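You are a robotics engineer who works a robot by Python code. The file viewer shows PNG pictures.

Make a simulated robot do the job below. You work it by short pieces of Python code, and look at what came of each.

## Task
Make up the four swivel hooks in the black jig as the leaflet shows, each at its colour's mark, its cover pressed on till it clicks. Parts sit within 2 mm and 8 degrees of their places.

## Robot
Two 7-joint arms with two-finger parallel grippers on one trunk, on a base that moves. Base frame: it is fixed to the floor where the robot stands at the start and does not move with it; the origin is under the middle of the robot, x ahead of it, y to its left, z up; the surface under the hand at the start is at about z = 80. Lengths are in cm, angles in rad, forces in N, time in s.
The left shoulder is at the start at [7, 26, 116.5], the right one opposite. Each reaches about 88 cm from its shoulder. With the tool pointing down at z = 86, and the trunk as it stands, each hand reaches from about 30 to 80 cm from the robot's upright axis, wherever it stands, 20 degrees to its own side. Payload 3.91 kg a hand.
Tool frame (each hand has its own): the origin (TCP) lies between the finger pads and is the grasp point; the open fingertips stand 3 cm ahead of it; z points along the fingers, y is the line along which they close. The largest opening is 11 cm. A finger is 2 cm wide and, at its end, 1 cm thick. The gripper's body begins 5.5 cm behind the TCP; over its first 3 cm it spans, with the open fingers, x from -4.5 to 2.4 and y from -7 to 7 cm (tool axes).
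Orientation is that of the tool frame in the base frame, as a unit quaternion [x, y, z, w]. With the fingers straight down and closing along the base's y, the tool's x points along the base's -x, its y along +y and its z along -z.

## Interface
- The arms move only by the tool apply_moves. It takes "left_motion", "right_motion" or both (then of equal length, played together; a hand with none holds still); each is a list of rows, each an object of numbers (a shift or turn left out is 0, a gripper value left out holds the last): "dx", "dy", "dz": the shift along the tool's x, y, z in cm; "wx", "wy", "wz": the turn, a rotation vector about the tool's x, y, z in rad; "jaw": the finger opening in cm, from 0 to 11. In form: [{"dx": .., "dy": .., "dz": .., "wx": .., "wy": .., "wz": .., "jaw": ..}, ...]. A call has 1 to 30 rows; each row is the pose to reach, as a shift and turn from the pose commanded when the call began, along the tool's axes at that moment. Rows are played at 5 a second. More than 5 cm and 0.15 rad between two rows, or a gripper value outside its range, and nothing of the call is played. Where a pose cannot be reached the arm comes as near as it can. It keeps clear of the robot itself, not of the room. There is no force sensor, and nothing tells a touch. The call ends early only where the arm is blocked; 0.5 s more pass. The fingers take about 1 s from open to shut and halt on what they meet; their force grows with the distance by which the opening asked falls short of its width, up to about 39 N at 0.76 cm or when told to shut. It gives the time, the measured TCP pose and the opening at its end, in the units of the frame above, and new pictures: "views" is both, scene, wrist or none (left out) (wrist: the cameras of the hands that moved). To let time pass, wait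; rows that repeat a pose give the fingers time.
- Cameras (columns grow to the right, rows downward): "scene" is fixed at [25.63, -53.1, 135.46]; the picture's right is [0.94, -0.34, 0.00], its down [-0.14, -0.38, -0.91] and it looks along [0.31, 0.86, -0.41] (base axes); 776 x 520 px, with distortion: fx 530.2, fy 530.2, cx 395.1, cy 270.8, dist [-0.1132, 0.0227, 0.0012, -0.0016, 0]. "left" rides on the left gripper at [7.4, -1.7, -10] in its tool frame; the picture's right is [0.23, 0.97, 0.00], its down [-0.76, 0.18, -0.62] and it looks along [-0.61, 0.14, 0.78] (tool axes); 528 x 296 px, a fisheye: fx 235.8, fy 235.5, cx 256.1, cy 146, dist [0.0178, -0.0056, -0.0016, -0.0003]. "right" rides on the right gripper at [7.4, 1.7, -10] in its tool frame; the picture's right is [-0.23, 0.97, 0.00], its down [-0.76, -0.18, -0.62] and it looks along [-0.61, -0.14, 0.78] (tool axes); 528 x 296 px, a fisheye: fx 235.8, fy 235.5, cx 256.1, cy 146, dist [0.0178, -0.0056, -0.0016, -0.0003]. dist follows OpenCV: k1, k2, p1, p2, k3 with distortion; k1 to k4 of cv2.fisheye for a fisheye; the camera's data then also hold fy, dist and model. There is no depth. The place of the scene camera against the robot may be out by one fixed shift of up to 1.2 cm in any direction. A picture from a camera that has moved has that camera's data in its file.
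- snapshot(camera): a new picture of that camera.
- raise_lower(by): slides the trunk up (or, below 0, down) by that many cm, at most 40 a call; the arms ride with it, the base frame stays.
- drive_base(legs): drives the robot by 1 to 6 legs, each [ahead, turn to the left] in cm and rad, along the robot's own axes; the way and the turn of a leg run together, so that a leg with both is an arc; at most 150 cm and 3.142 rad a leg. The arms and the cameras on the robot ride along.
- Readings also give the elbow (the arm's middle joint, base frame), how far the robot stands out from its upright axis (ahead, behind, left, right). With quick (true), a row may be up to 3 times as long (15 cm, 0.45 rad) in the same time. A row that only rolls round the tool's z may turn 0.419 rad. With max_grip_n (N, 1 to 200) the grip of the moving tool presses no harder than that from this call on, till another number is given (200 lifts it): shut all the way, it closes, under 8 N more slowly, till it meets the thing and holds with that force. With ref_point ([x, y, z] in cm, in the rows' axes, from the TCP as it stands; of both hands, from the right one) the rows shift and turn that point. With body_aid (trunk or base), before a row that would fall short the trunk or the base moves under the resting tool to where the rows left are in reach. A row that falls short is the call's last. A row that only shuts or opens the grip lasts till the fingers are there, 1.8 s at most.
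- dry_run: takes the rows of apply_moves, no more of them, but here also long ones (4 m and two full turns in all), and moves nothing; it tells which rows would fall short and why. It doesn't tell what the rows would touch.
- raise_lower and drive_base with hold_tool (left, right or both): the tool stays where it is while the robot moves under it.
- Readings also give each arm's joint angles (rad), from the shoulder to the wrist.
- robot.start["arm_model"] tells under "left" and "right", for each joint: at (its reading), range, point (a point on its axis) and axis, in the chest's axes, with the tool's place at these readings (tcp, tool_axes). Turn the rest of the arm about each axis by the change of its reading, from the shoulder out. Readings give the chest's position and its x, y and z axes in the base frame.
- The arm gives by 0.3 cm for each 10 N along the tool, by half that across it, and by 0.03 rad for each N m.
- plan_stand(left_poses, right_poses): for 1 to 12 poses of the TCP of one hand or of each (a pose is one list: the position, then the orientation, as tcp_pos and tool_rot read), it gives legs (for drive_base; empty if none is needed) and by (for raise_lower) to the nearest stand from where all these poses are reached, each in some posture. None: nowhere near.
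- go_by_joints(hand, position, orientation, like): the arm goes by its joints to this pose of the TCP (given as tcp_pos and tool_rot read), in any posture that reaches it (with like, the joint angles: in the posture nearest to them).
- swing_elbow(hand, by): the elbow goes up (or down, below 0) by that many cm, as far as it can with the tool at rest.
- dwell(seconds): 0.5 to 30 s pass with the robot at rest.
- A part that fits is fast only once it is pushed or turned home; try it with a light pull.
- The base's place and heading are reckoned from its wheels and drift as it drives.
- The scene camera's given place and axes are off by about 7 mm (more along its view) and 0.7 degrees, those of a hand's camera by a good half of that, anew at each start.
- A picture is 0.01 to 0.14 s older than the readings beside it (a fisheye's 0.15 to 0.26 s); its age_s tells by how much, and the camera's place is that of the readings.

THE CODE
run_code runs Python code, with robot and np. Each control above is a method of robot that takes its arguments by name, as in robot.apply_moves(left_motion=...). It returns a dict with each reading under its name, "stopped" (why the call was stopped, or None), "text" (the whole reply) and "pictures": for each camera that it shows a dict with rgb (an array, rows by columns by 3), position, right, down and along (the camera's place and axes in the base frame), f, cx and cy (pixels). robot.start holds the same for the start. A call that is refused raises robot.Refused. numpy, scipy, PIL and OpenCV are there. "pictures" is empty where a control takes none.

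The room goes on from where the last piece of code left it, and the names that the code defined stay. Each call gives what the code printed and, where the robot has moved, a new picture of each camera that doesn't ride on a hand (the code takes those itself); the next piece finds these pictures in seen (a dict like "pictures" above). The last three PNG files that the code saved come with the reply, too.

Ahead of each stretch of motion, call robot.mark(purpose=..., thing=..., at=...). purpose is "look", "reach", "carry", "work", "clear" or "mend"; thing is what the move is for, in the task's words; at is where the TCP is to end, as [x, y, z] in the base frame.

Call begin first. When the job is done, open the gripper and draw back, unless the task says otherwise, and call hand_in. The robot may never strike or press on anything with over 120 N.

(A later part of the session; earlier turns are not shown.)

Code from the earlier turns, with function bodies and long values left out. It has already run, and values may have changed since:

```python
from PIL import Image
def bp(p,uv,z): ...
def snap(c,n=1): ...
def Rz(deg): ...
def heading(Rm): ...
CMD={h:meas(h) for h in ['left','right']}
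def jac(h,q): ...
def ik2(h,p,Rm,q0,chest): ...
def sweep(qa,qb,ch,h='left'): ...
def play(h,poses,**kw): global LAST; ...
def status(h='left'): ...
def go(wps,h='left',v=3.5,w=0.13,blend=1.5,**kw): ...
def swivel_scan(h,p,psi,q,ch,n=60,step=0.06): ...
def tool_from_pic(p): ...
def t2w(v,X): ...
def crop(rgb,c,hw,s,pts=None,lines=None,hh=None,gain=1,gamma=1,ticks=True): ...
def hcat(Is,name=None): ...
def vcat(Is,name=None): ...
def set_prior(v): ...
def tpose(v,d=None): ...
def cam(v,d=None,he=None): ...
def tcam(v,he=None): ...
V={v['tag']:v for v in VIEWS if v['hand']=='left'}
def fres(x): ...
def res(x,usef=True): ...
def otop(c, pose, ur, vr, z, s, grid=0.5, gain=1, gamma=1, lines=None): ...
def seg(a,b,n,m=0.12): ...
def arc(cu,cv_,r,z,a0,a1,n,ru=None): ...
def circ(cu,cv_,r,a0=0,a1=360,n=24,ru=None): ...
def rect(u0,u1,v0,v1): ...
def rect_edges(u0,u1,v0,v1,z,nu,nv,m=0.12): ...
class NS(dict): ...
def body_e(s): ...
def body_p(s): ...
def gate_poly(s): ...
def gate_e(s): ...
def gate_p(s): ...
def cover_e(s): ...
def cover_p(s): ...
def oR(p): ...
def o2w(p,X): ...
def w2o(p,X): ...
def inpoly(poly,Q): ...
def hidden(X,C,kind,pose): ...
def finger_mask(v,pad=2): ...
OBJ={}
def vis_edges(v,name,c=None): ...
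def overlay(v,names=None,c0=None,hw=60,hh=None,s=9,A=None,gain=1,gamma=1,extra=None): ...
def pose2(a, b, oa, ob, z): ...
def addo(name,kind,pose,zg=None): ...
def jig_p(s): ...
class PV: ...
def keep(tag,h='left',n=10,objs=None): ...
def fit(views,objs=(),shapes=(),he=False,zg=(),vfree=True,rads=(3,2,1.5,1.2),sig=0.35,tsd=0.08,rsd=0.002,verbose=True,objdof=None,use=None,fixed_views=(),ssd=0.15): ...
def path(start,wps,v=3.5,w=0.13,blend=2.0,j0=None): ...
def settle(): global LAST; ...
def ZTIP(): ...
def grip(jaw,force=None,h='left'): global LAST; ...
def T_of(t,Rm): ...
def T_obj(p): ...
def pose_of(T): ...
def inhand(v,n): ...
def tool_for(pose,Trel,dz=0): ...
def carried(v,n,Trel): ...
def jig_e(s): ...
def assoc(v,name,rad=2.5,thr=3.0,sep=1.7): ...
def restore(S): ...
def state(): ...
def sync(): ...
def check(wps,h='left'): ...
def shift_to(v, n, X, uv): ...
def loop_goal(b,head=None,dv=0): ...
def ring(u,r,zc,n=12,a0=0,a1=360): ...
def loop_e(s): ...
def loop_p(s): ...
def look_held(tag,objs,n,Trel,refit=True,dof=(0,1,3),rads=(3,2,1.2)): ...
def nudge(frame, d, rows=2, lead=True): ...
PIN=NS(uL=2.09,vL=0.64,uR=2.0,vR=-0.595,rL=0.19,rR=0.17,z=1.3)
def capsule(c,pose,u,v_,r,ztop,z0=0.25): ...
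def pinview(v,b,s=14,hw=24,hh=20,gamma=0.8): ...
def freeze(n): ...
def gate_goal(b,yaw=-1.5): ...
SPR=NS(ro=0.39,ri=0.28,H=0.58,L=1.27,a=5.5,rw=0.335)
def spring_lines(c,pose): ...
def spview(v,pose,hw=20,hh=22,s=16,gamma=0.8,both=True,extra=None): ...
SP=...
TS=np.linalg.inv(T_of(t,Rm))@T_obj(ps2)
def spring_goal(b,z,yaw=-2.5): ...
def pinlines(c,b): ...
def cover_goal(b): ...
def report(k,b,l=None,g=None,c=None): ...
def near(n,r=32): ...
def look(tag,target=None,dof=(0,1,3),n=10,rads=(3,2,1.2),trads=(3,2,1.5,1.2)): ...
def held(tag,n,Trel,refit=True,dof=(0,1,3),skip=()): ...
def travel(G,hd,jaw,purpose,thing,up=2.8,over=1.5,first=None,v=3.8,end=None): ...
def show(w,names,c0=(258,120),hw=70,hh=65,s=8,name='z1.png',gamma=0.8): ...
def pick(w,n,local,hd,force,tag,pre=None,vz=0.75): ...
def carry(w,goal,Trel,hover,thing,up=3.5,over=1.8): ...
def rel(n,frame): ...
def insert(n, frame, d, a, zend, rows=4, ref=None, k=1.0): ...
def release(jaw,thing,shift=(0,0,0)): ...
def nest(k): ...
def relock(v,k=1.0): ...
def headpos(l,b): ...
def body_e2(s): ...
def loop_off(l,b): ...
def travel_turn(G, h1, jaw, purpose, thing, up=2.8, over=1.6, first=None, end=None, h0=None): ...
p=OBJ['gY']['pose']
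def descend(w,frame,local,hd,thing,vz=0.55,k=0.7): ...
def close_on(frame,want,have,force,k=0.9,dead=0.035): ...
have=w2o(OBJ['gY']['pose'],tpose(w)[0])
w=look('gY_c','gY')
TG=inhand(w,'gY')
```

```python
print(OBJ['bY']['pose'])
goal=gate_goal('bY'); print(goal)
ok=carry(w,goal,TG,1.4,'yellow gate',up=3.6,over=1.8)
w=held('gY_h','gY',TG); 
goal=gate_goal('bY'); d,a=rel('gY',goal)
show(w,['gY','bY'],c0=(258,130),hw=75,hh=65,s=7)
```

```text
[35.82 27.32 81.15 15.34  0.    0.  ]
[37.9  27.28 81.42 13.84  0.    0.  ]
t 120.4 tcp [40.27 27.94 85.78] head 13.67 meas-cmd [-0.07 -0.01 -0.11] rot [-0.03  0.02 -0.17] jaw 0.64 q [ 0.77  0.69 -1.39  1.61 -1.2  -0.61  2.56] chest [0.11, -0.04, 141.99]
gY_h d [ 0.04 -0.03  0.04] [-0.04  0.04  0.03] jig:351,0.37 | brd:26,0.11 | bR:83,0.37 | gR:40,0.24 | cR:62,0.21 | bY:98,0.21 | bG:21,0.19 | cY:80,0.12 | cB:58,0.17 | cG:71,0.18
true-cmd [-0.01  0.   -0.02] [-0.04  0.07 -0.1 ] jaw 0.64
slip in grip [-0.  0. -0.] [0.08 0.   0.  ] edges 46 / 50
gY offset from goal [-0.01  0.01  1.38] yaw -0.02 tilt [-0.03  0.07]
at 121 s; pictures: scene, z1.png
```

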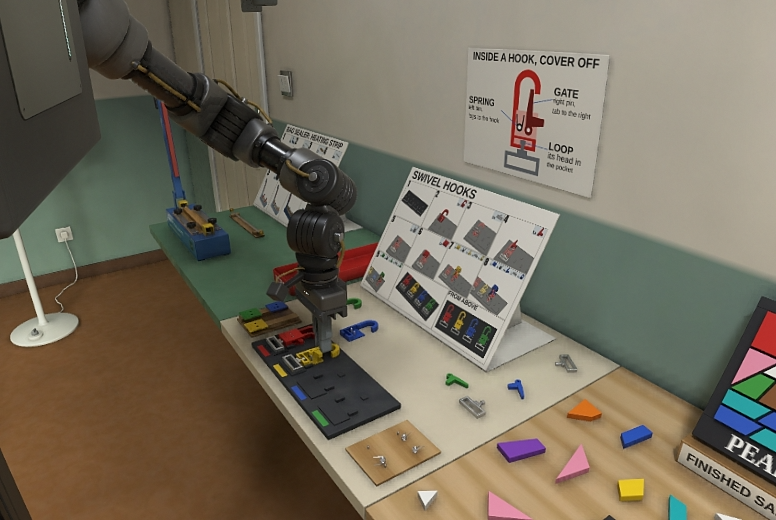

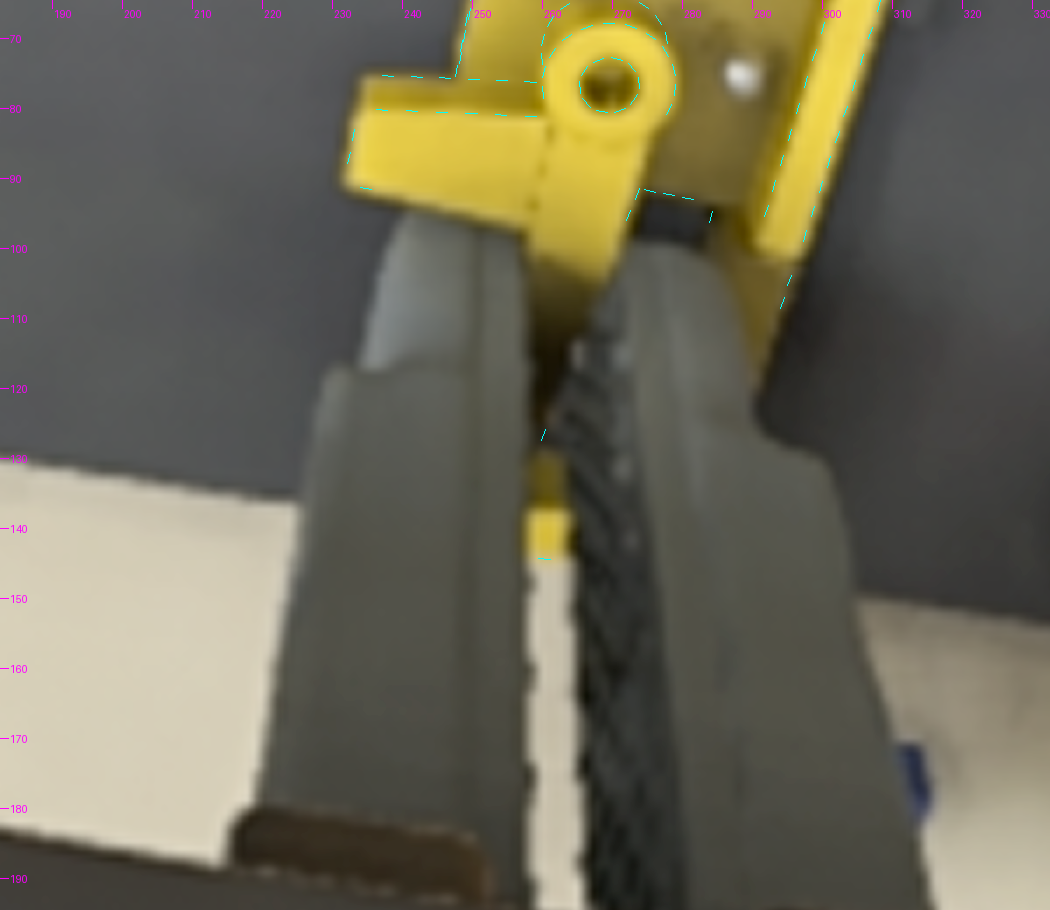

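```python
robot.mark(purpose='carry',thing='yellow gate',at=(CMD['left'][0]-[0,0,1.33]).tolist())
nudge(goal,[0.03,-0.005,-1.30],rows=5,lead=False); settle()
w=held('gY_i','gY',TG); d,a=rel('gY',goal)
show(w,['gY','bY'],c0=(258,100),hw=70,hh=60,s=7)
```

```text
t 122.4 tcp [40.34 27.93 84.48] head 13.67 meas-cmd [-0.03 -0.02 -0.11] rot [-0.04  0.13 -0.17] jaw 0.64 q [ 0.75  0.68 -1.4   1.57 -1.16 -0.61  2.52] chest [0.08, -0.04, 141.99]
gY_i d [ 0.02 -0.02 -0.  ] [-0.11  0.02  0.04] jig:356,0.34 | brd:19,0.09 | bR:87,0.32 | gR:38,0.23 | cR:64,0.19 | bY:92,0.24 | cY:79,0.08 | cB:65,0.14 | cG:62,0.20
true-cmd [ 0.01 -0.02 -0.01] [-0.06  0.07 -0.11] jaw 0.64
slip in grip [0.   0.01 0.  ] [-0.12  0.    0.  ] edges 44 / 49
gY offset from goal [ 0.03 -0.02  0.09] yaw -0.24 tilt [-0.05  0.08]
at 123 s; pictures: scene, z1.png
```

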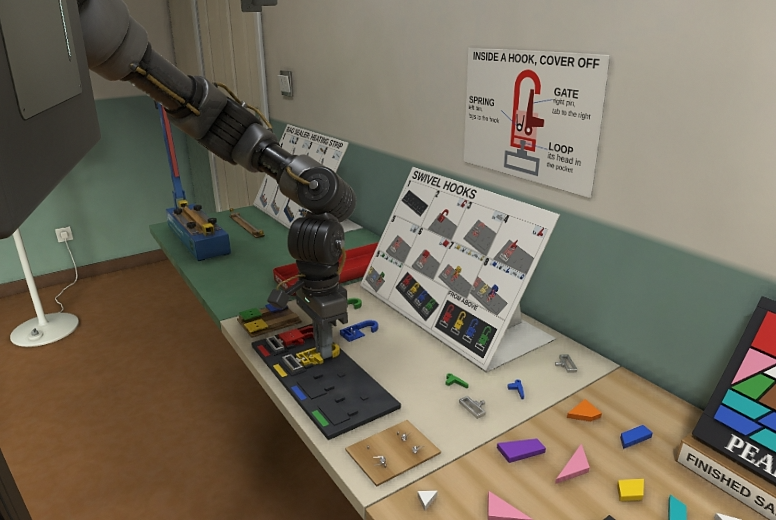

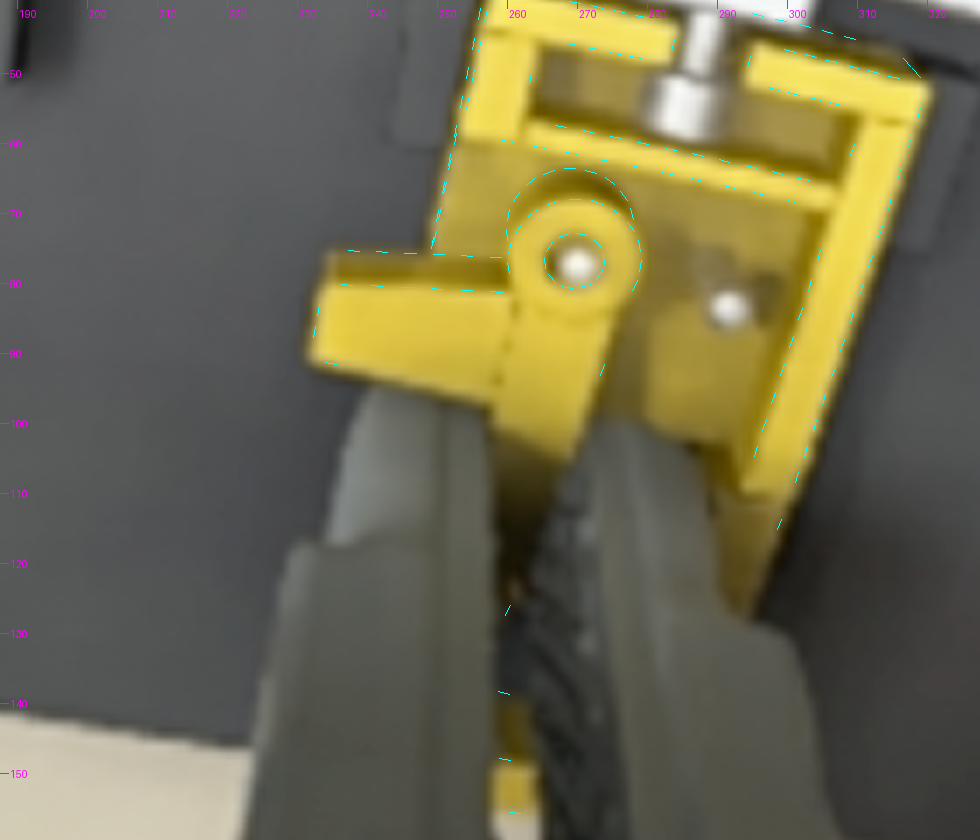

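```python
release(1.05,'yellow gate',shift=Rz(goal[3])@np.array([0,-0.06,-0.05]))
OBJ['gY']['pose']=gate_goal('bY').copy(); OBJ['gY']['zg']='floor'
w=look('gY_r','gY'); report(1,'bY','l3','gY')
show(w,['gY','bY'],c0=(258,100),hw=70,hh=60,s=7)
print(SP, OBJ['gY'].keys()); print(TS)
```

```text
t 123.6 tcp [40.31 27.89 84.59] head 13.67 meas-cmd [-0.07 -0.    0.05] rot [-0.03  0.02 -0.17] jaw 1.03 q [ 0.75  0.67 -1.4   1.57 -1.16 -0.61  2.52] chest [0.08, -0.05, 141.99]
gY_r d [ 0.03 -0.01 -0.04] [-0.03 -0.    0.01] jig:356,0.38 | brd:18,0.11 | bR:87,0.31 | gR:38,0.28 | cR:66,0.16 | bY:100,0.29 | cY:79,0.10 | cB:65,0.13 | cG:61,0.17
true-cmd [-0.03 -0.04  0.02] [-0.08  0.12 -0.11] jaw 1.03
gY [37.94 27.23 81.45 14.01  0.    0.  ] moved [ 0.03 -0.05  0.  ] 0.16 edges 52 / 65
body in nest [-0.01 -0.04  0.  ] 0.0
loop head [ 0.63 -0.03  0.25] 0.2
gate [ 2.03 -0.65  0.3 ] -1.3
{'S1': array([41.97,  5.28, 80.66, 16.  ,  0.  ,  0.  ]), 'S4': array([ 42.53,   0.3 ,  80.66, 169.  ,   0.  ,   0.  ]), 'S3': array([47.47,  0.75, 80.66, 17.  ,  0.  ,  0.  ])} dict_keys(['kind', 'pose', 'zg'])
[[-1.    0.1   0.    0.65]
 [ 0.1   1.    0.    0.03]
 [-0.    0.   -1.    3.18]
 [ 0.    0.    0.    1.  ]]
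at 124 s; pictures: scene, z1.png
```

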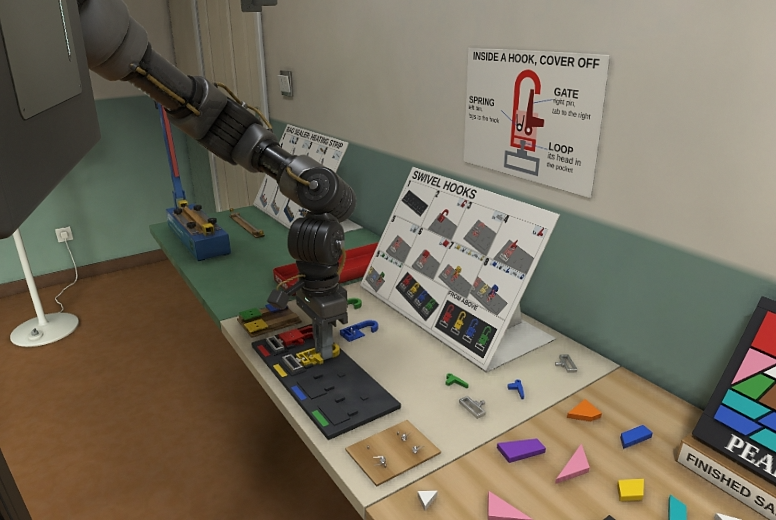

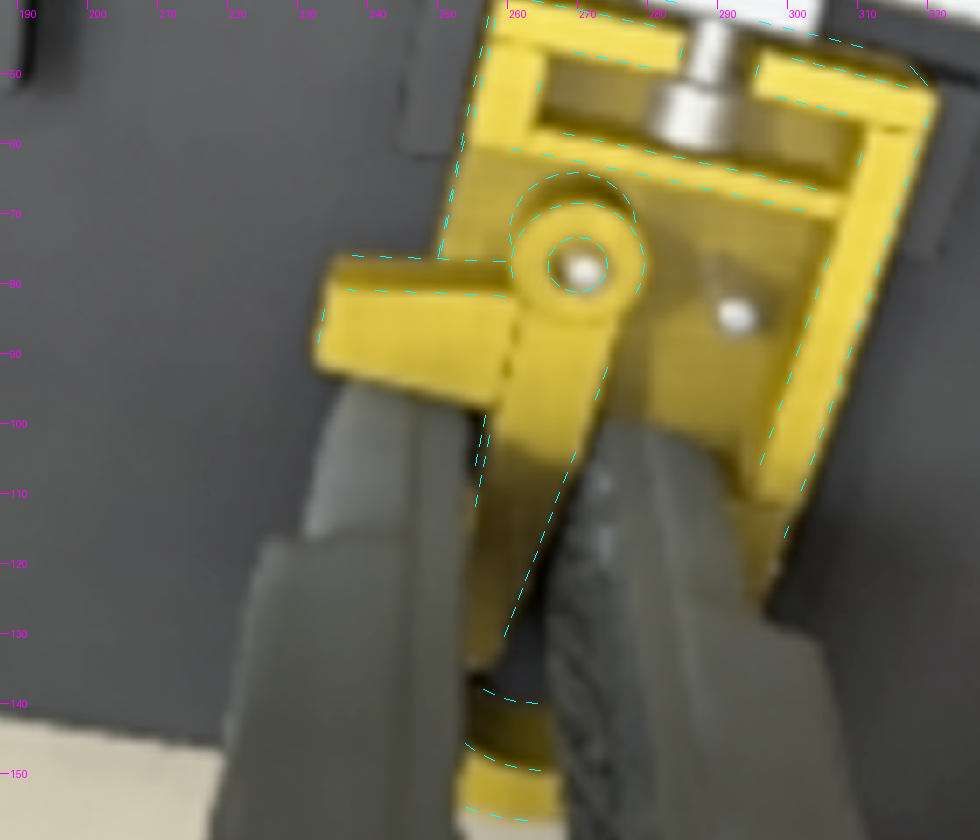

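```python
relock(w)
sp=SP['S3']; hd=sp[3]-3
G=o2w(np.array([*sp[:3],hd,0,0]),[0.64,0.07,1.7+ZTIP()]); print(G)
play_force=robot.apply_moves.__doc__
c0,Rc0=CMD['left']
wps=[(c0+[0,0,1.4],Rc0,None,0.9),(c0+[0,0,3.2],Rc0,None,1.8),(G+[0,0,1.5],hd,1.7,3.8),(G,hd,None,1.3)]
print(check(wps))
```

```text
[48.07  0.97 85.23]
True
at 124 s; pictures: scene
```

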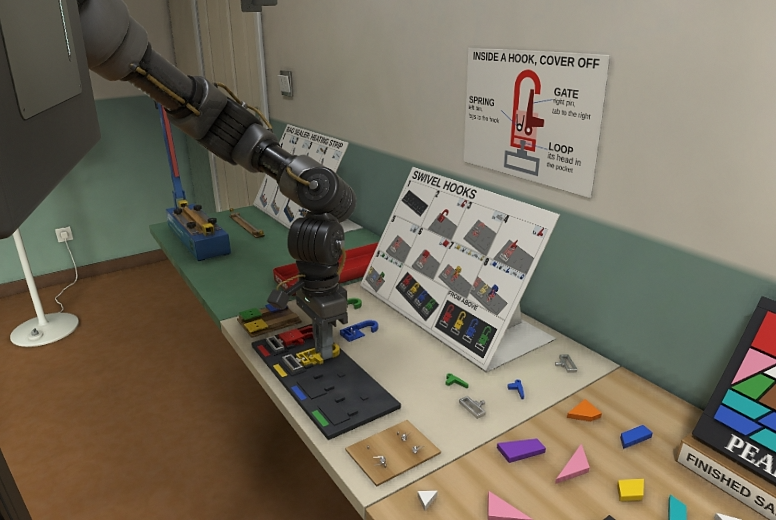

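```python
robot.mark(purpose='reach',thing='spring',at=(G-[0,0,1.37]).tolist())
go(wps,max_grip_n=200); settle()
w=look('S3_h')
spview(w,SP['S3'],hw=26,hh=26,s=14).save('z1.png')
Image.fromarray(w['rgb']).resize((1056,592),Image.LANCZOS).save('z2.png')
```

```text
t 127.3 tcp [47.99  1.17 85.11] head 14.14 meas-cmd [-0.08  0.2  -0.12] rot [0.23 0.03 0.14] jaw 1.66 q [ 0.91 -0.06 -1.46  0.86 -1.2  -0.58  2.59] chest [0.07, 0.03, 142.12]
S3_h d [ 0.11  0.   -0.03] [-0.01 -0.1  -0.02] jig:340,0.28 | brd:52,0.70 | bY:62,0.21 | gY:55,0.27
true-cmd [ 0.14  0.15 -0.14] [ 0.1  -0.11 -0.05] jaw 1.66
at 128 s; pictures: scene, z1.png, z2.png
```

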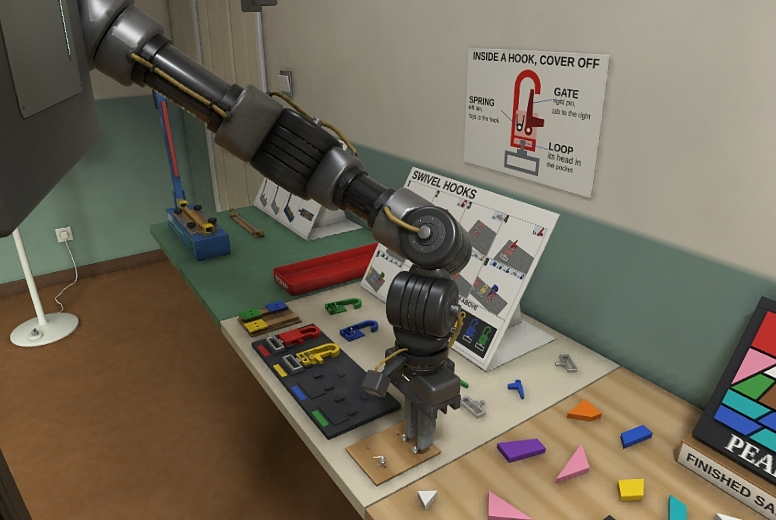

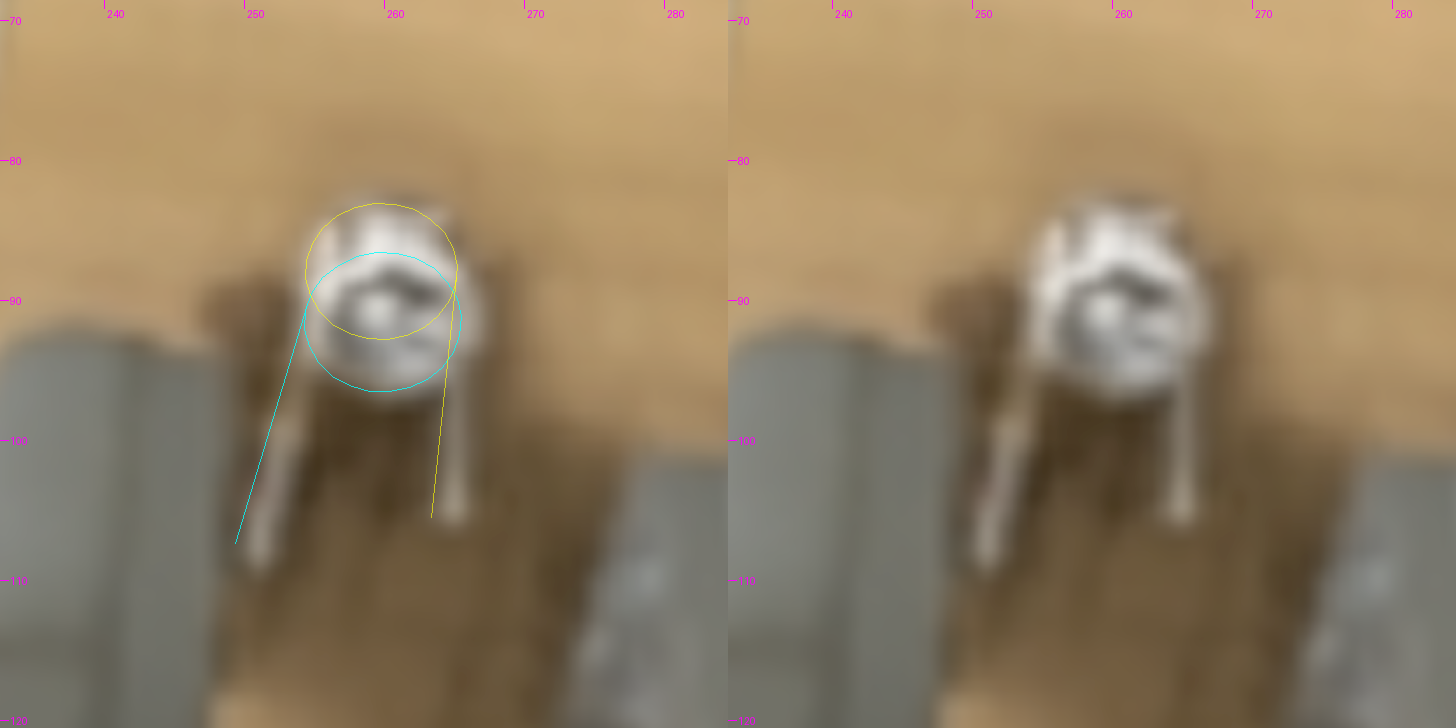

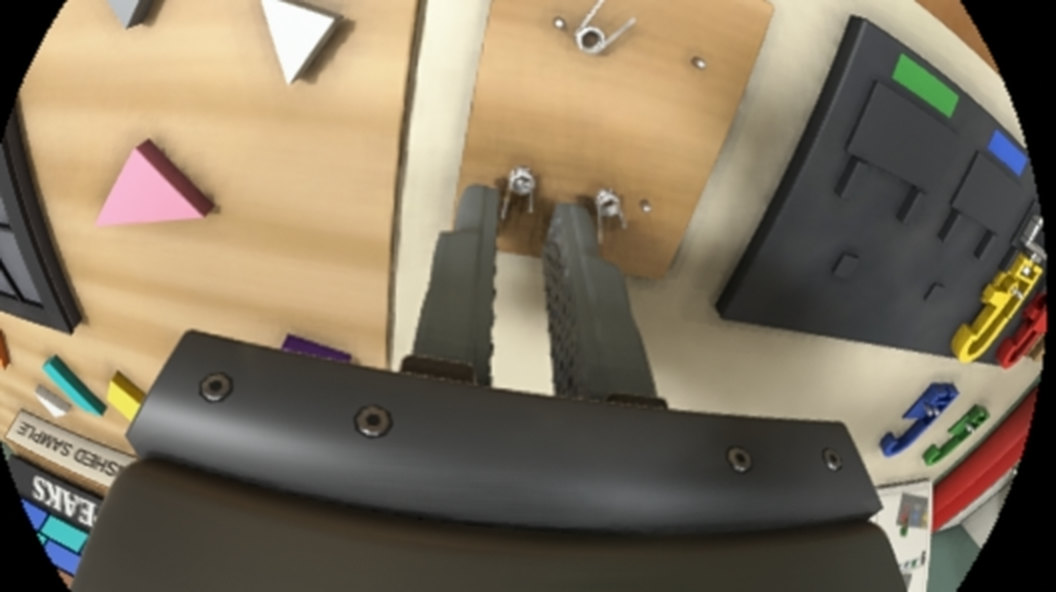

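```python
c=cam(w); print(SPR)
zb=SP['S3'][2]
sp=SP['S3'].copy(); sp[:3]=o2w(sp,[0.0,0.05,0]); sp[3]=19.5; SP['S3']=sp
a=spview(w,SP['S3'],hw=22,hh=22,s=14)
SP['S2']=np.array([*bp(c,(304,103.5),zb+0.66)[:2],zb,25,0,0]); print(SP['S2'])
b=spview(w,SP['S2'],hw=22,hh=22,s=14)
im=Image.new('RGB',(a.width,a.height*2)); im.paste(a,(0,0)); im.paste(b,(0,a.height)); im.save('z1.png')
```

```text
{'ro': 0.41, 'ri': 0.28, 'H': 0.66, 'L': 1.3, 'a': 5.5, 'rw': 0.355}
[46.86  3.71 80.66 25.    0.    0.  ]
at 128 s; pictures: z1.png
```

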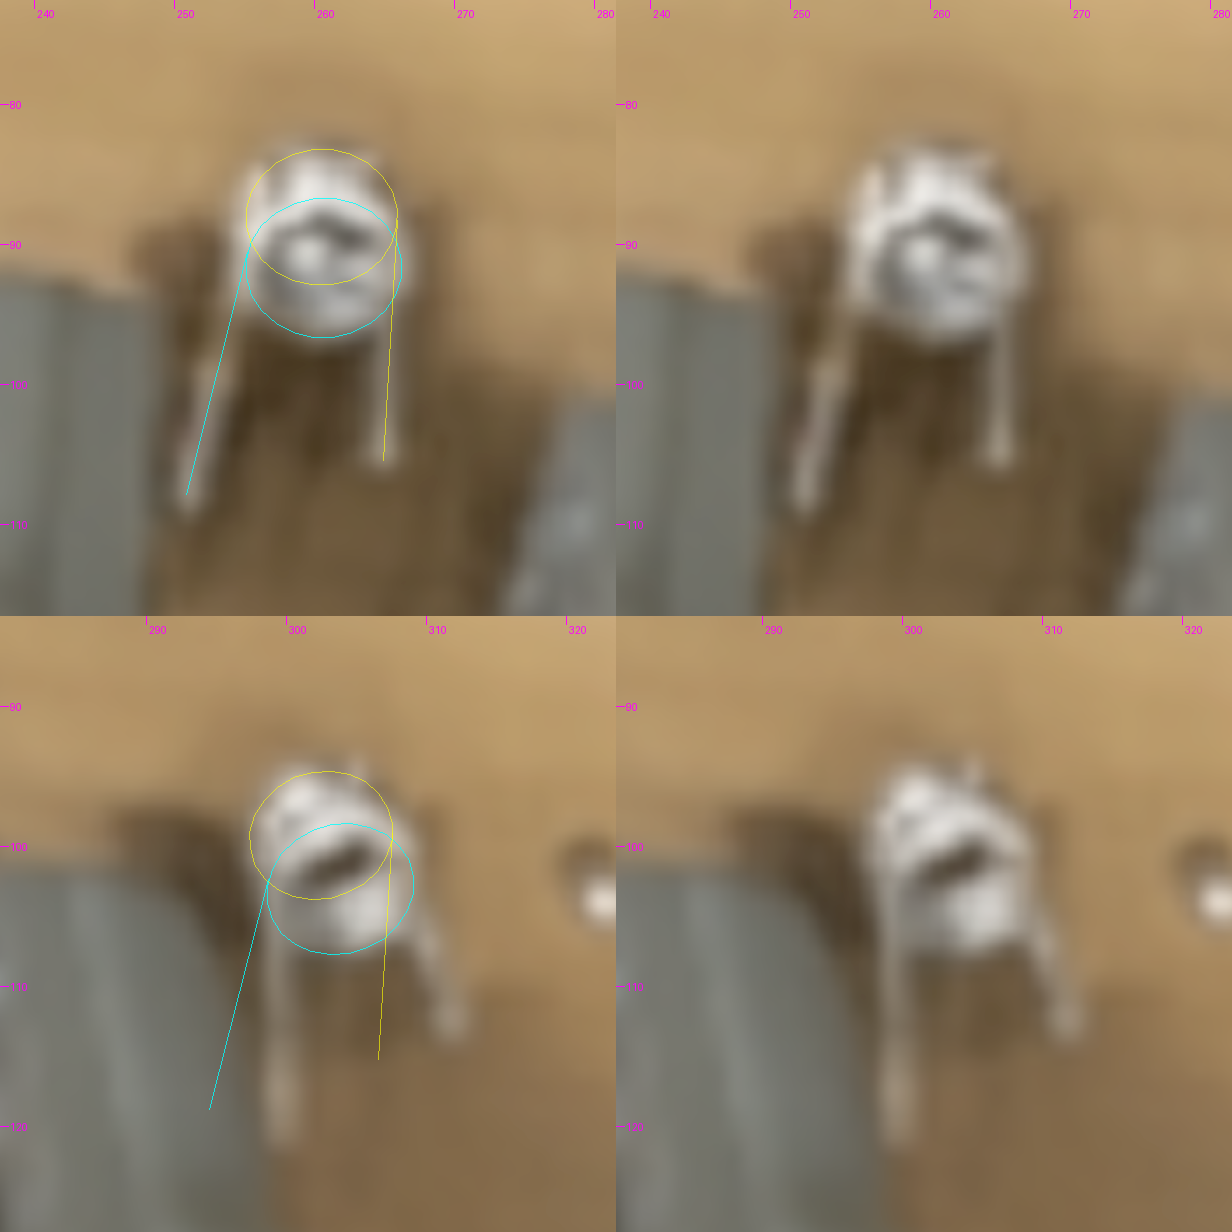

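```python
SP['S2'][3]=42
sp=SP['S3']; hd=sp[3]-3; fr=np.array([*sp[:3],hd,0,0])
descend(w,fr,[0.66,0.04,0.33],hd,'spring')
w=look('S3_g'); have=w2o(fr,tpose(w)[0]); print(have, have[2]-ZTIP(), heading(tpose(w)[1]))
spview(w,SP['S3'],hw=26,hh=26,s=14).save('z1.png')
```

```text
t 129.1 tcp [47.97  1.04 83.87] head 16.68 meas-cmd [-0.1   0.02  0.01] rot [0.11 0.02 0.18] jaw 1.66 q [ 0.89 -0.08 -1.46  0.81 -1.16 -0.58  2.58] chest [0.07, 0.05, 142.12]
S3_g d [ 0.13  0.08 -0.04] [ 0.04 -0.1  -0.03] jig:340,0.28 | brd:54,0.76 | bY:39,0.25 | gY:49,0.22
true-cmd [-0.04  0.03 -0.09] [ 0.09 -0.12  0.16] jaw 1.66
[0.63 0.08 3.12] 0.24386918862484652 16.65543827160731
at 130 s; pictures: scene, z1.png
```

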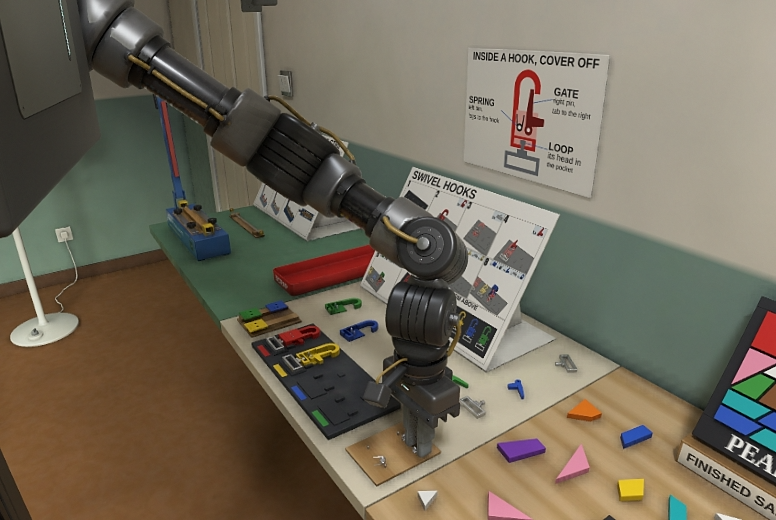

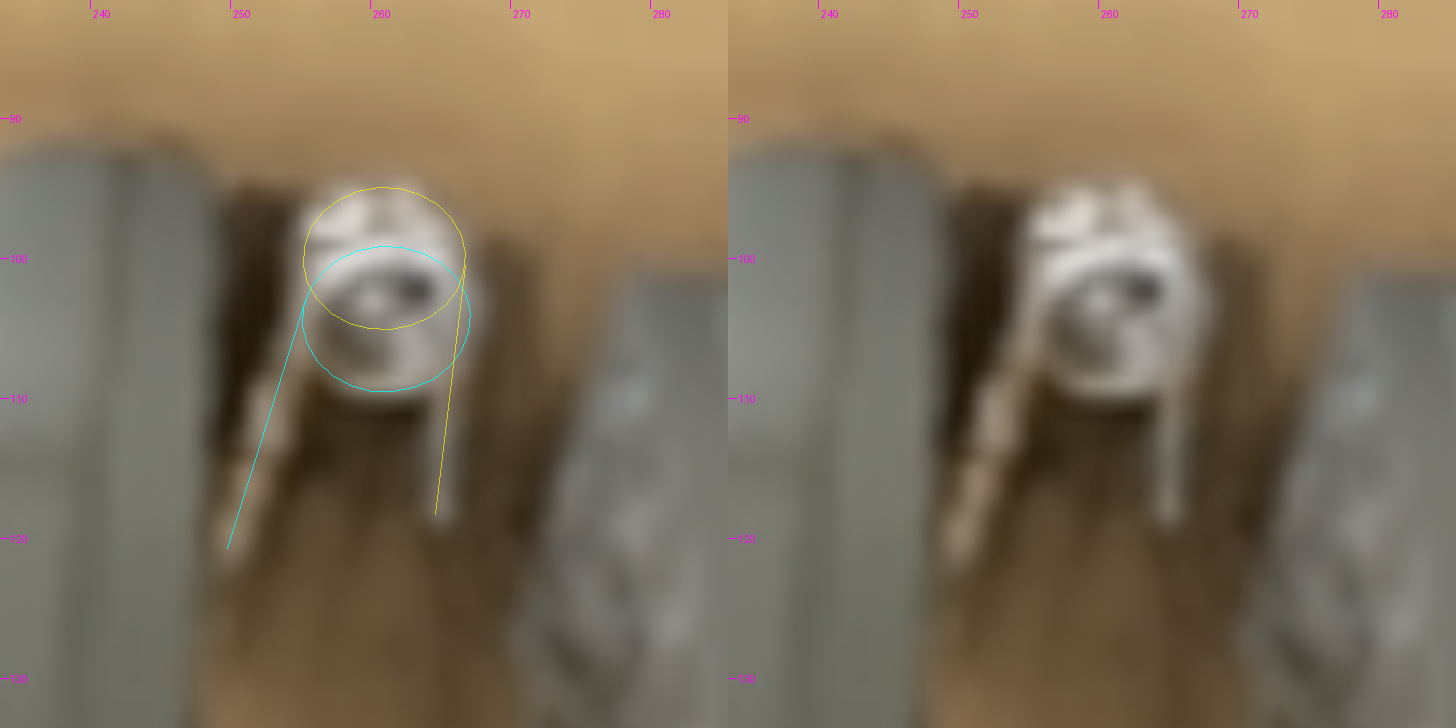

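```python
close_on(fr,[0.63,0.02,ZTIP()+0.32],have,10,k=0.8)
w=look('S3_c'); have=w2o(fr,tpose(w)[0]); print(have, have[2]-ZTIP(), heading(tpose(w)[1]))
ps=pose_of(T_of(*tpose(w))@TS); print(ps, SP['S3'])
spview(w,ps,hw=26,hh=26,s=14).save('z1.png')
```

```text
t 130.6 tcp [48.05  0.88 83.9 ] head 16.68 meas-cmd [-0.04 -0.1  -0.02] rot [0.11 0.02 0.18] jaw 0.7 q [ 0.89 -0.08 -1.46  0.81 -1.16 -0.58  2.58] chest [0.07, 0.04, 142.12]
S3_c d [ 0.06  0.1  -0.03] [ 0.04 -0.08 -0.1 ] jig:339,0.27 | brd:74,0.41 | bY:44,0.35 | gY:48,0.24
true-cmd [-0.   -0.01 -0.01] [ 0.12 -0.06  0.18] jaw 0.69
[ 0.65 -0.02  3.26] 0.3810885267602133 16.678939911591993
[47.46  0.81 80.73 22.18 -0.14 -0.2 ] [47.45  0.8  80.66 19.5   0.    0.  ]
at 131 s; pictures: scene, z1.png
```

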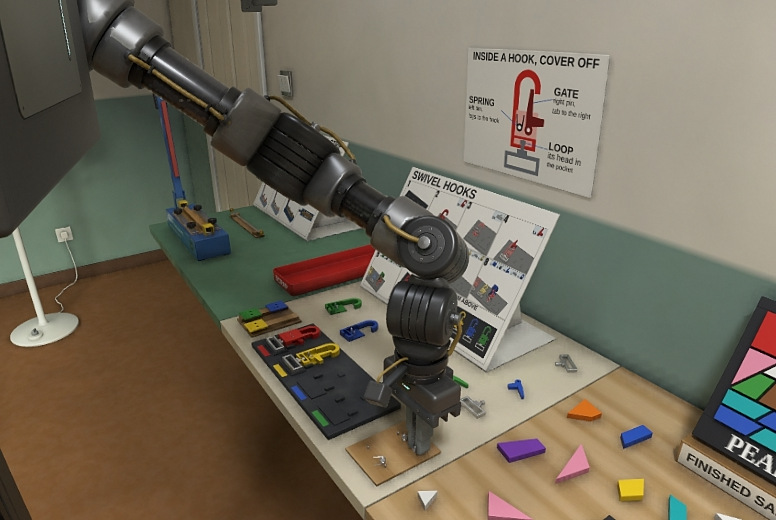

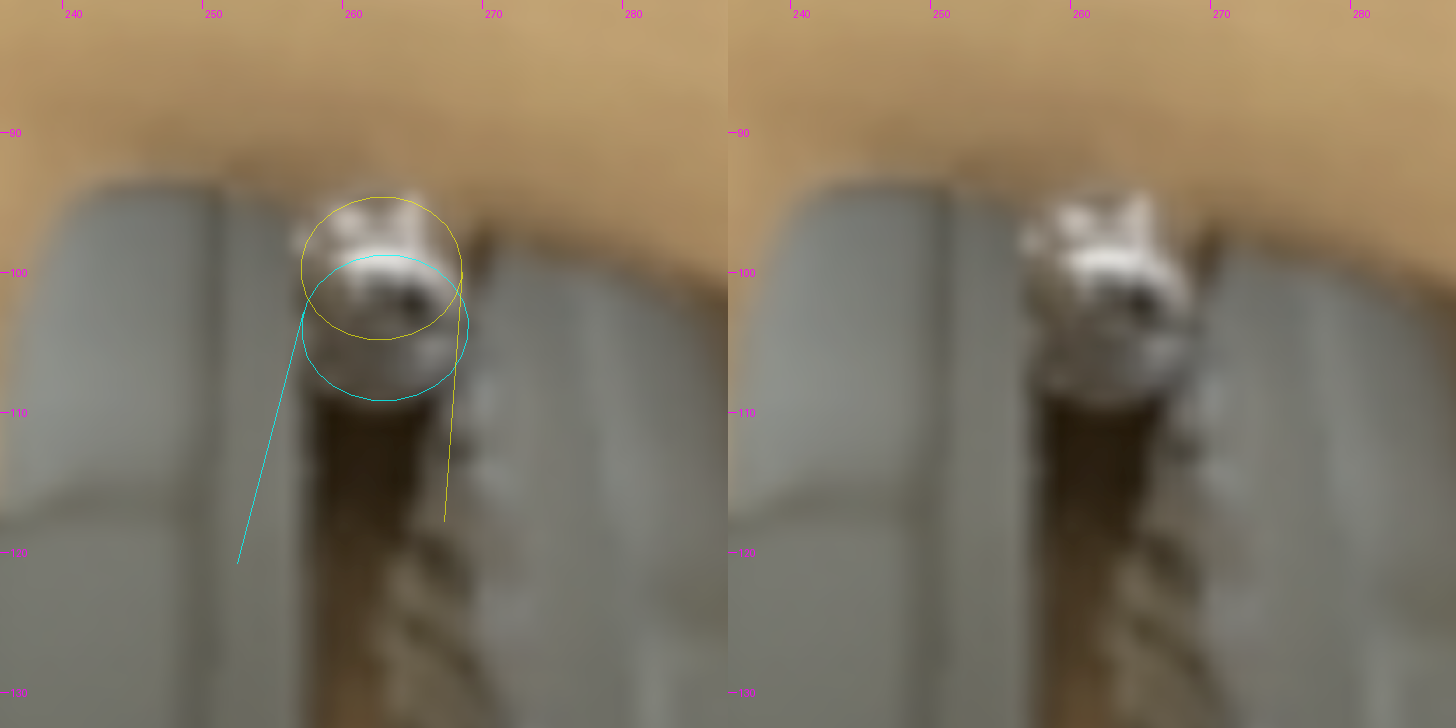

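```python
TS2=TS.copy(); TS2[2,3]=3.23; TS2[1,3]=0.02
relock(w)
goal=spring_goal('bY',1.7); t1,R1=tool_for(goal,TS2,0); print(goal,t1,heading(R1))
ok=travel(t1,R1,None,'carry','spring',up=3.2,over=1.5,first=0.9,end=t1-[0,0,0.6])
w=look('S3_o')
ps=pose_of(T_of(*tpose(w))@TS2); pb=OBJ['bY']['pose']; print('spring in body',w2o(pb,ps[:3]),ps[3]-pb[3],'pin',PIN.uL,PIN.vL,PIN.__dict__)
spview(w,ps,hw=26,hh=30,s=14,extra=pinlines(cam(w),'bY')).save('z1.png')
```

```text
[37.67 28.5  82.85 12.84  0.    0.  ] [38.32 28.55 86.08] 7.342108370027057
t 134.1 tcp [38.49 28.69 86.12] head 7.22 meas-cmd [0.17 0.14 0.04] rot [ 0.15 -0.13 -0.12] jaw 0.69 q [ 0.8   0.72 -1.48  1.69 -1.16 -0.61  2.51] chest [0.04, -0.09, 142.03]
S3_o d [-0.04 -0.04 -0.05] [-0.06 -0.12  0.04] jig:505,0.27 | brd:60,0.18 | bR:79,0.34 | gR:35,0.38 | cR:58,0.34 | bY:78,0.24 | bG:36,0.19 | gY:34,0.33 | cY:92,0.11 | cB:62,0.14 | cG:89,0.22
true-cmd [0.08 0.   0.02] [ 0.04 -0.16  0.06] jaw 0.69
spring in body [2.19 0.63 1.71] -2.4391107836719996 pin 2.1 0.645 {}
at 135 s; pictures: scene, z1.png
```

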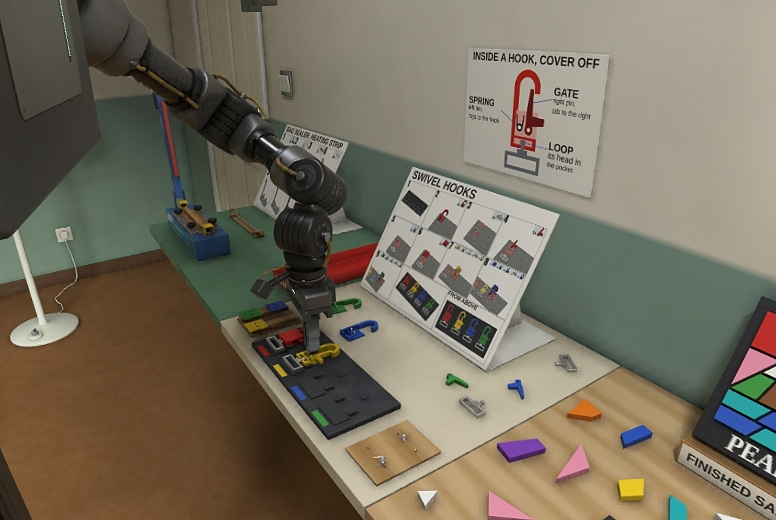

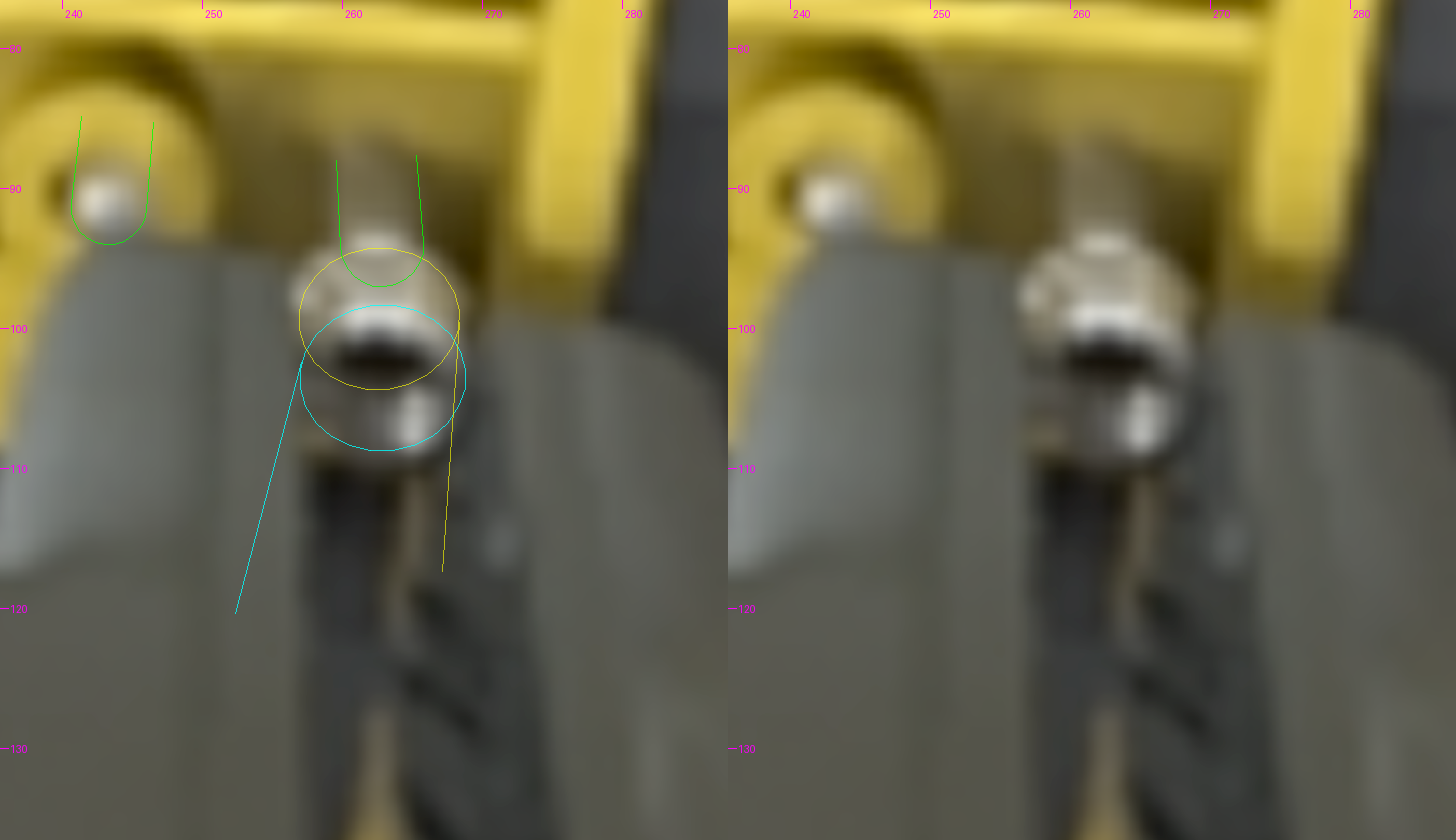

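```python
robot.mark(purpose='carry',thing='spring',at=(CMD['left'][0]-[0,0,0.62]).tolist())
nudge(pb,[-0.06,0.01,-0.62],rows=4); settle()
w=look('S3_i')
ps=pose_of(T_of(*tpose(w))@TS2); pb=OBJ['bY']['pose']; print('spring in body',w2o(pb,ps[:3]),ps[3]-pb[3],'tips',w2o(pb,tpose(w)[0])[2]-ZTIP())
spview(w,ps,hw=26,hh=30,s=14,extra=pinlines(cam(w),'bY')).save('z1.png')
```

```text
t 135.6 tcp [38.17 28.52 85.39] head 7.34 meas-cmd [-0.09 -0.03 -0.07] rot [ 0.14 -0.01 -0.  ] jaw 0.68 q [ 0.78  0.72 -1.48  1.68 -1.14 -0.61  2.49] chest [0.01, -0.04, 142.03]
S3_i d [ 0.05 -0.01 -0.01] [-0.07 -0.01 -0.01] jig:475,0.33 | brd:54,0.18 | bR:85,0.41 | gR:37,0.38 | cR:59,0.33 | bY:76,1.02 | bG:17,0.16 | gY:17,0.97 | cY:92,0.12 | cB:61,0.10 | cG:82,0.20
true-cmd [-0.04 -0.02 -0.01] [ 0.04 -0.12  0.08] jaw 0.68
spring in body [2.01 0.64 1.07] -2.418453701740386 tips 1.4244127725630067
at 136 s; pictures: scene, z1.png
```

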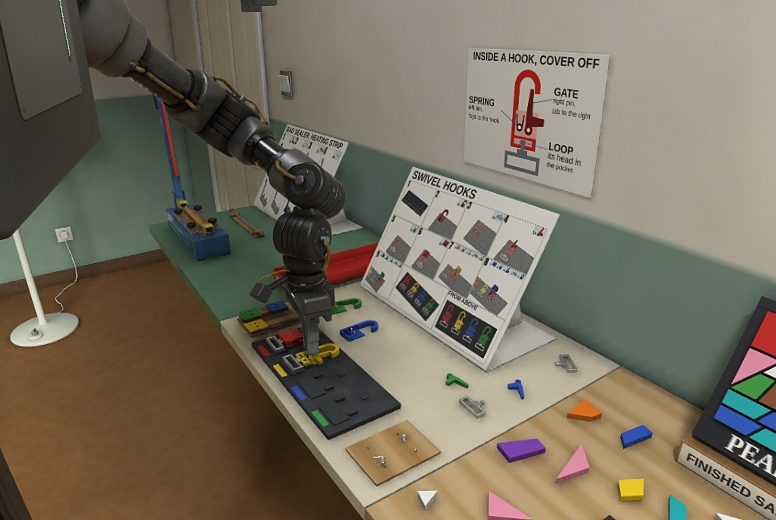

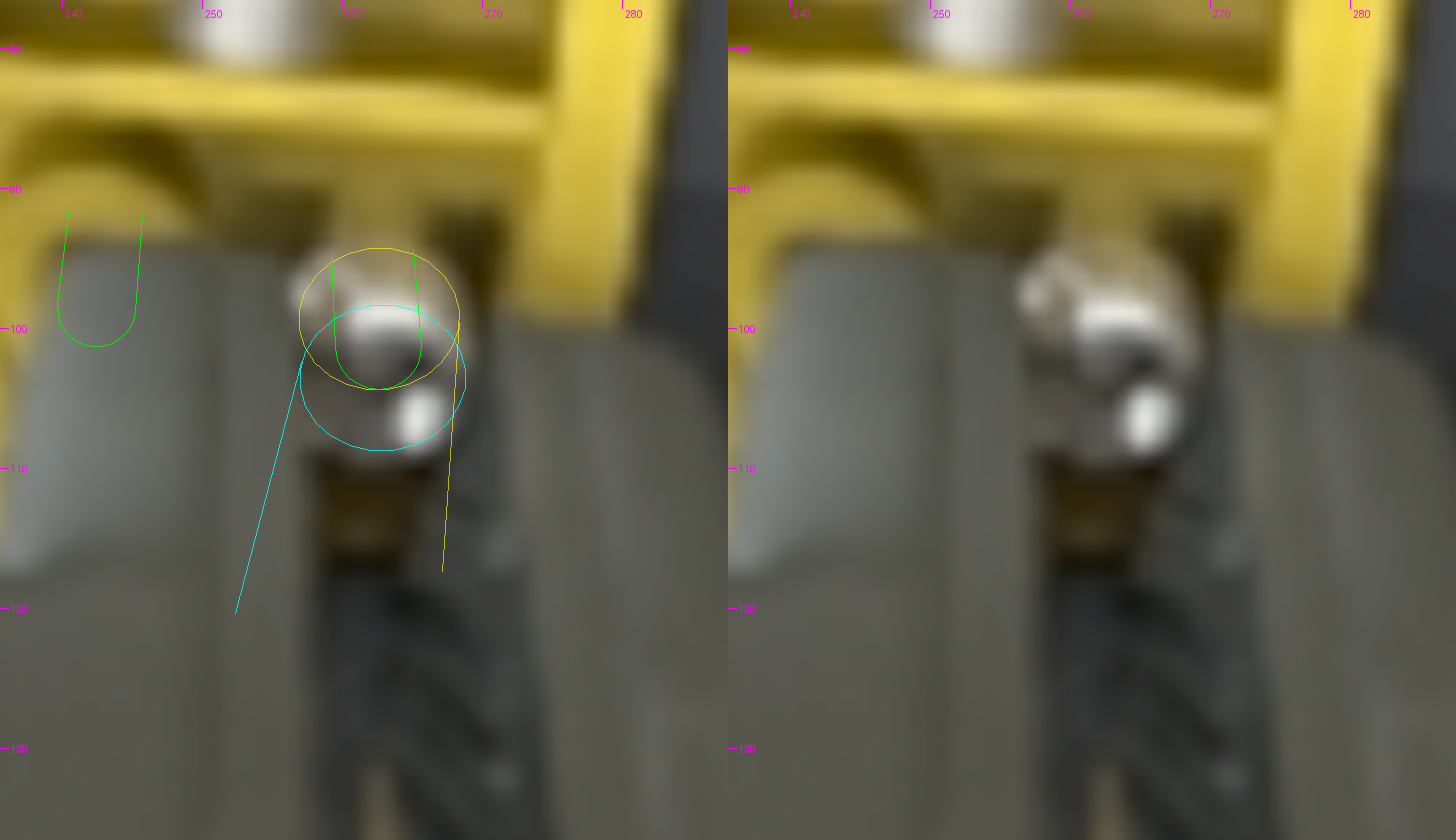

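```python
a=overlay(V['S3_o'],['bY','gY','l3'],c0=(250,75),hw=55,hh=70,s=6,gamma=0.8)
b=overlay(w,['bY','gY','l3'],c0=(250,75),hw=55,hh=70,s=6,gamma=0.8)
hcat([a,b]).save('z1.png')
pb0=OBJ['bY']['pose'].copy(); pg0=OBJ['gY']['pose'].copy()
w['objs']=[x for x in w['objs'] if x not in('bY','gY')]; fit([w],rads=(3,2,1.2),tsd=0.12)
w['objs']+=['bY']
fit([w],objs=['bY'],objdof={'bY':[0,1,3]},rads=(3,2,1.5,1.2),vfree=False,use=['bY'],verbose=1)
print(w2o(pb0,OBJ['bY']['pose'][:3]),OBJ['bY']['pose'][3:]-pb0[3:]); pb1=OBJ['bY']['pose'].copy()
OBJ['bY']['pose']=pb0.copy()
```

```text
S3_i d [ 0.04 -0.01 -0.02] [-0.06 -0.04 -0.02] jig:470,0.30 | brd:55,0.17 | bR:84,0.38 | gR:37,0.41 | cR:59,0.32 | bG:17,0.16 | cY:92,0.11 | cB:61,0.11 | cG:82,0.20
S3_i d [ 0.04 -0.01 -0.02] [-0.06 -0.04 -0.02] bY:72,0.22
bY [35.749 27.308 81.151 15.303  0.     0.   ] sd [0.007 0.009 0.    0.253 0.    0.   ]
[-0.07  0.    0.  ] [-0.04  0.    0.  ]
at 136 s; pictures: z1.png
```

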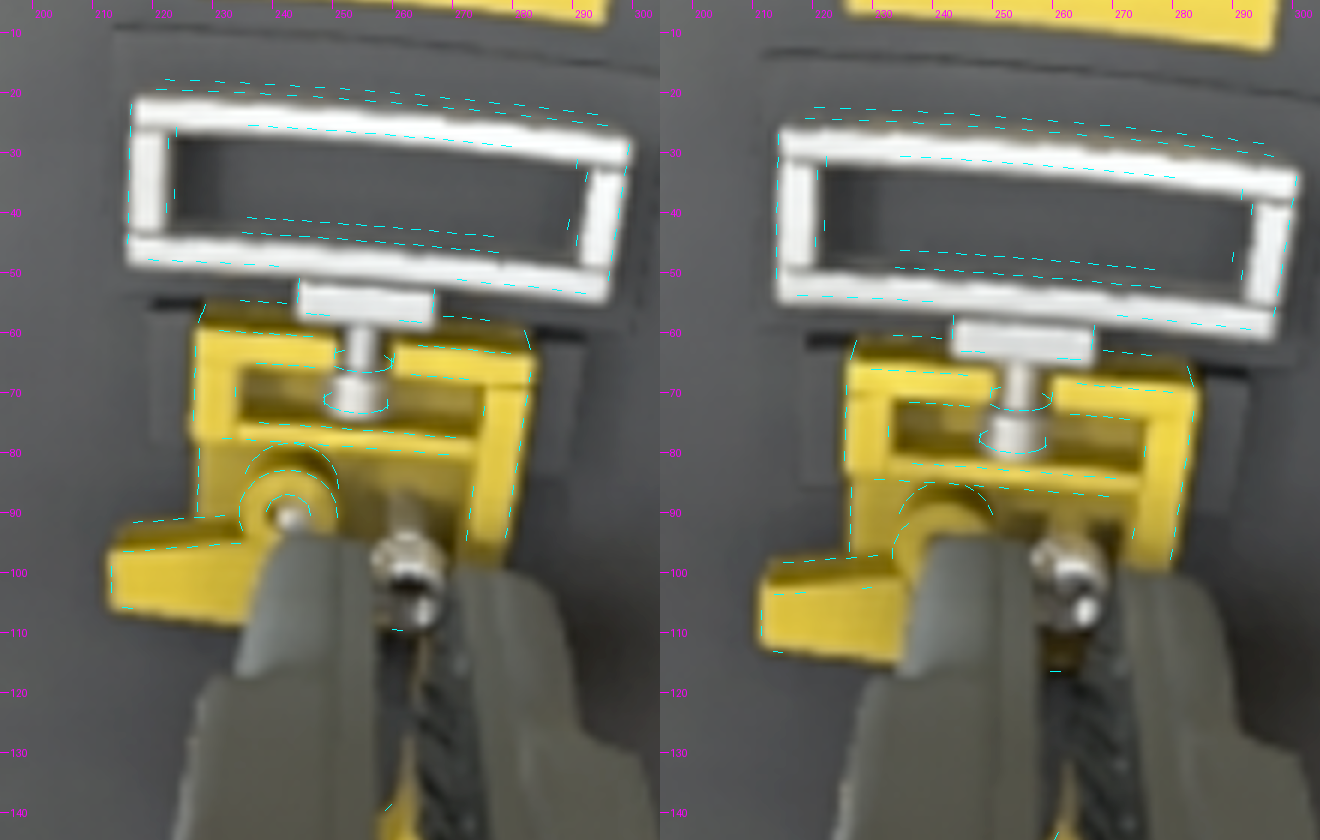

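```python
OBJ['bY']['pose']=pb1.copy(); OBJ['gY']['pose'][:3]+=pb1[:3]-pb0[:3]
release(2.2,'spring')
w=look('S3_r','bY'); report(1,'bY','l3','gY')
spview(w,spring_goal('bY',0.28,0),hw=26,hh=30,s=14,extra=pinlines(cam(w),'bY')).save('z1.png')
```

```text
t 136.7 tcp [38.2  28.53 85.37] head 7.34 meas-cmd [-0.06 -0.02 -0.09] rot [ 0.14 -0.01 -0.  ] jaw 2.18 q [ 0.78  0.72 -1.48  1.68 -1.14 -0.61  2.49] chest [0.02, -0.04, 142.02]
S3_r d [ 0.04 -0.02 -0.01] [-0.06 -0.03 -0.02] jig:488,0.32 | brd:53,0.16 | bR:59,0.41 | gR:36,0.29 | cR:59,0.28 | bG:17,0.15 | gY:28,0.40 | cY:92,0.11 | cB:68,0.13 | cG:82,0.23
true-cmd [-0.03 -0.03 -0.02] [ 0.05 -0.14  0.08] jaw 2.18
bY [35.76 27.3  81.15 15.22  0.    0.  ] moved [ 0.01 -0.    0.  ] -0.08 edges 110 / 125
body in nest [-0.08 -0.05  0.  ] -0.1
loop head [ 0.69 -0.02  0.25] 0.4
gate [ 2.02 -0.64  0.3 ] -1.2
at 137 s; pictures: scene, z1.png
```

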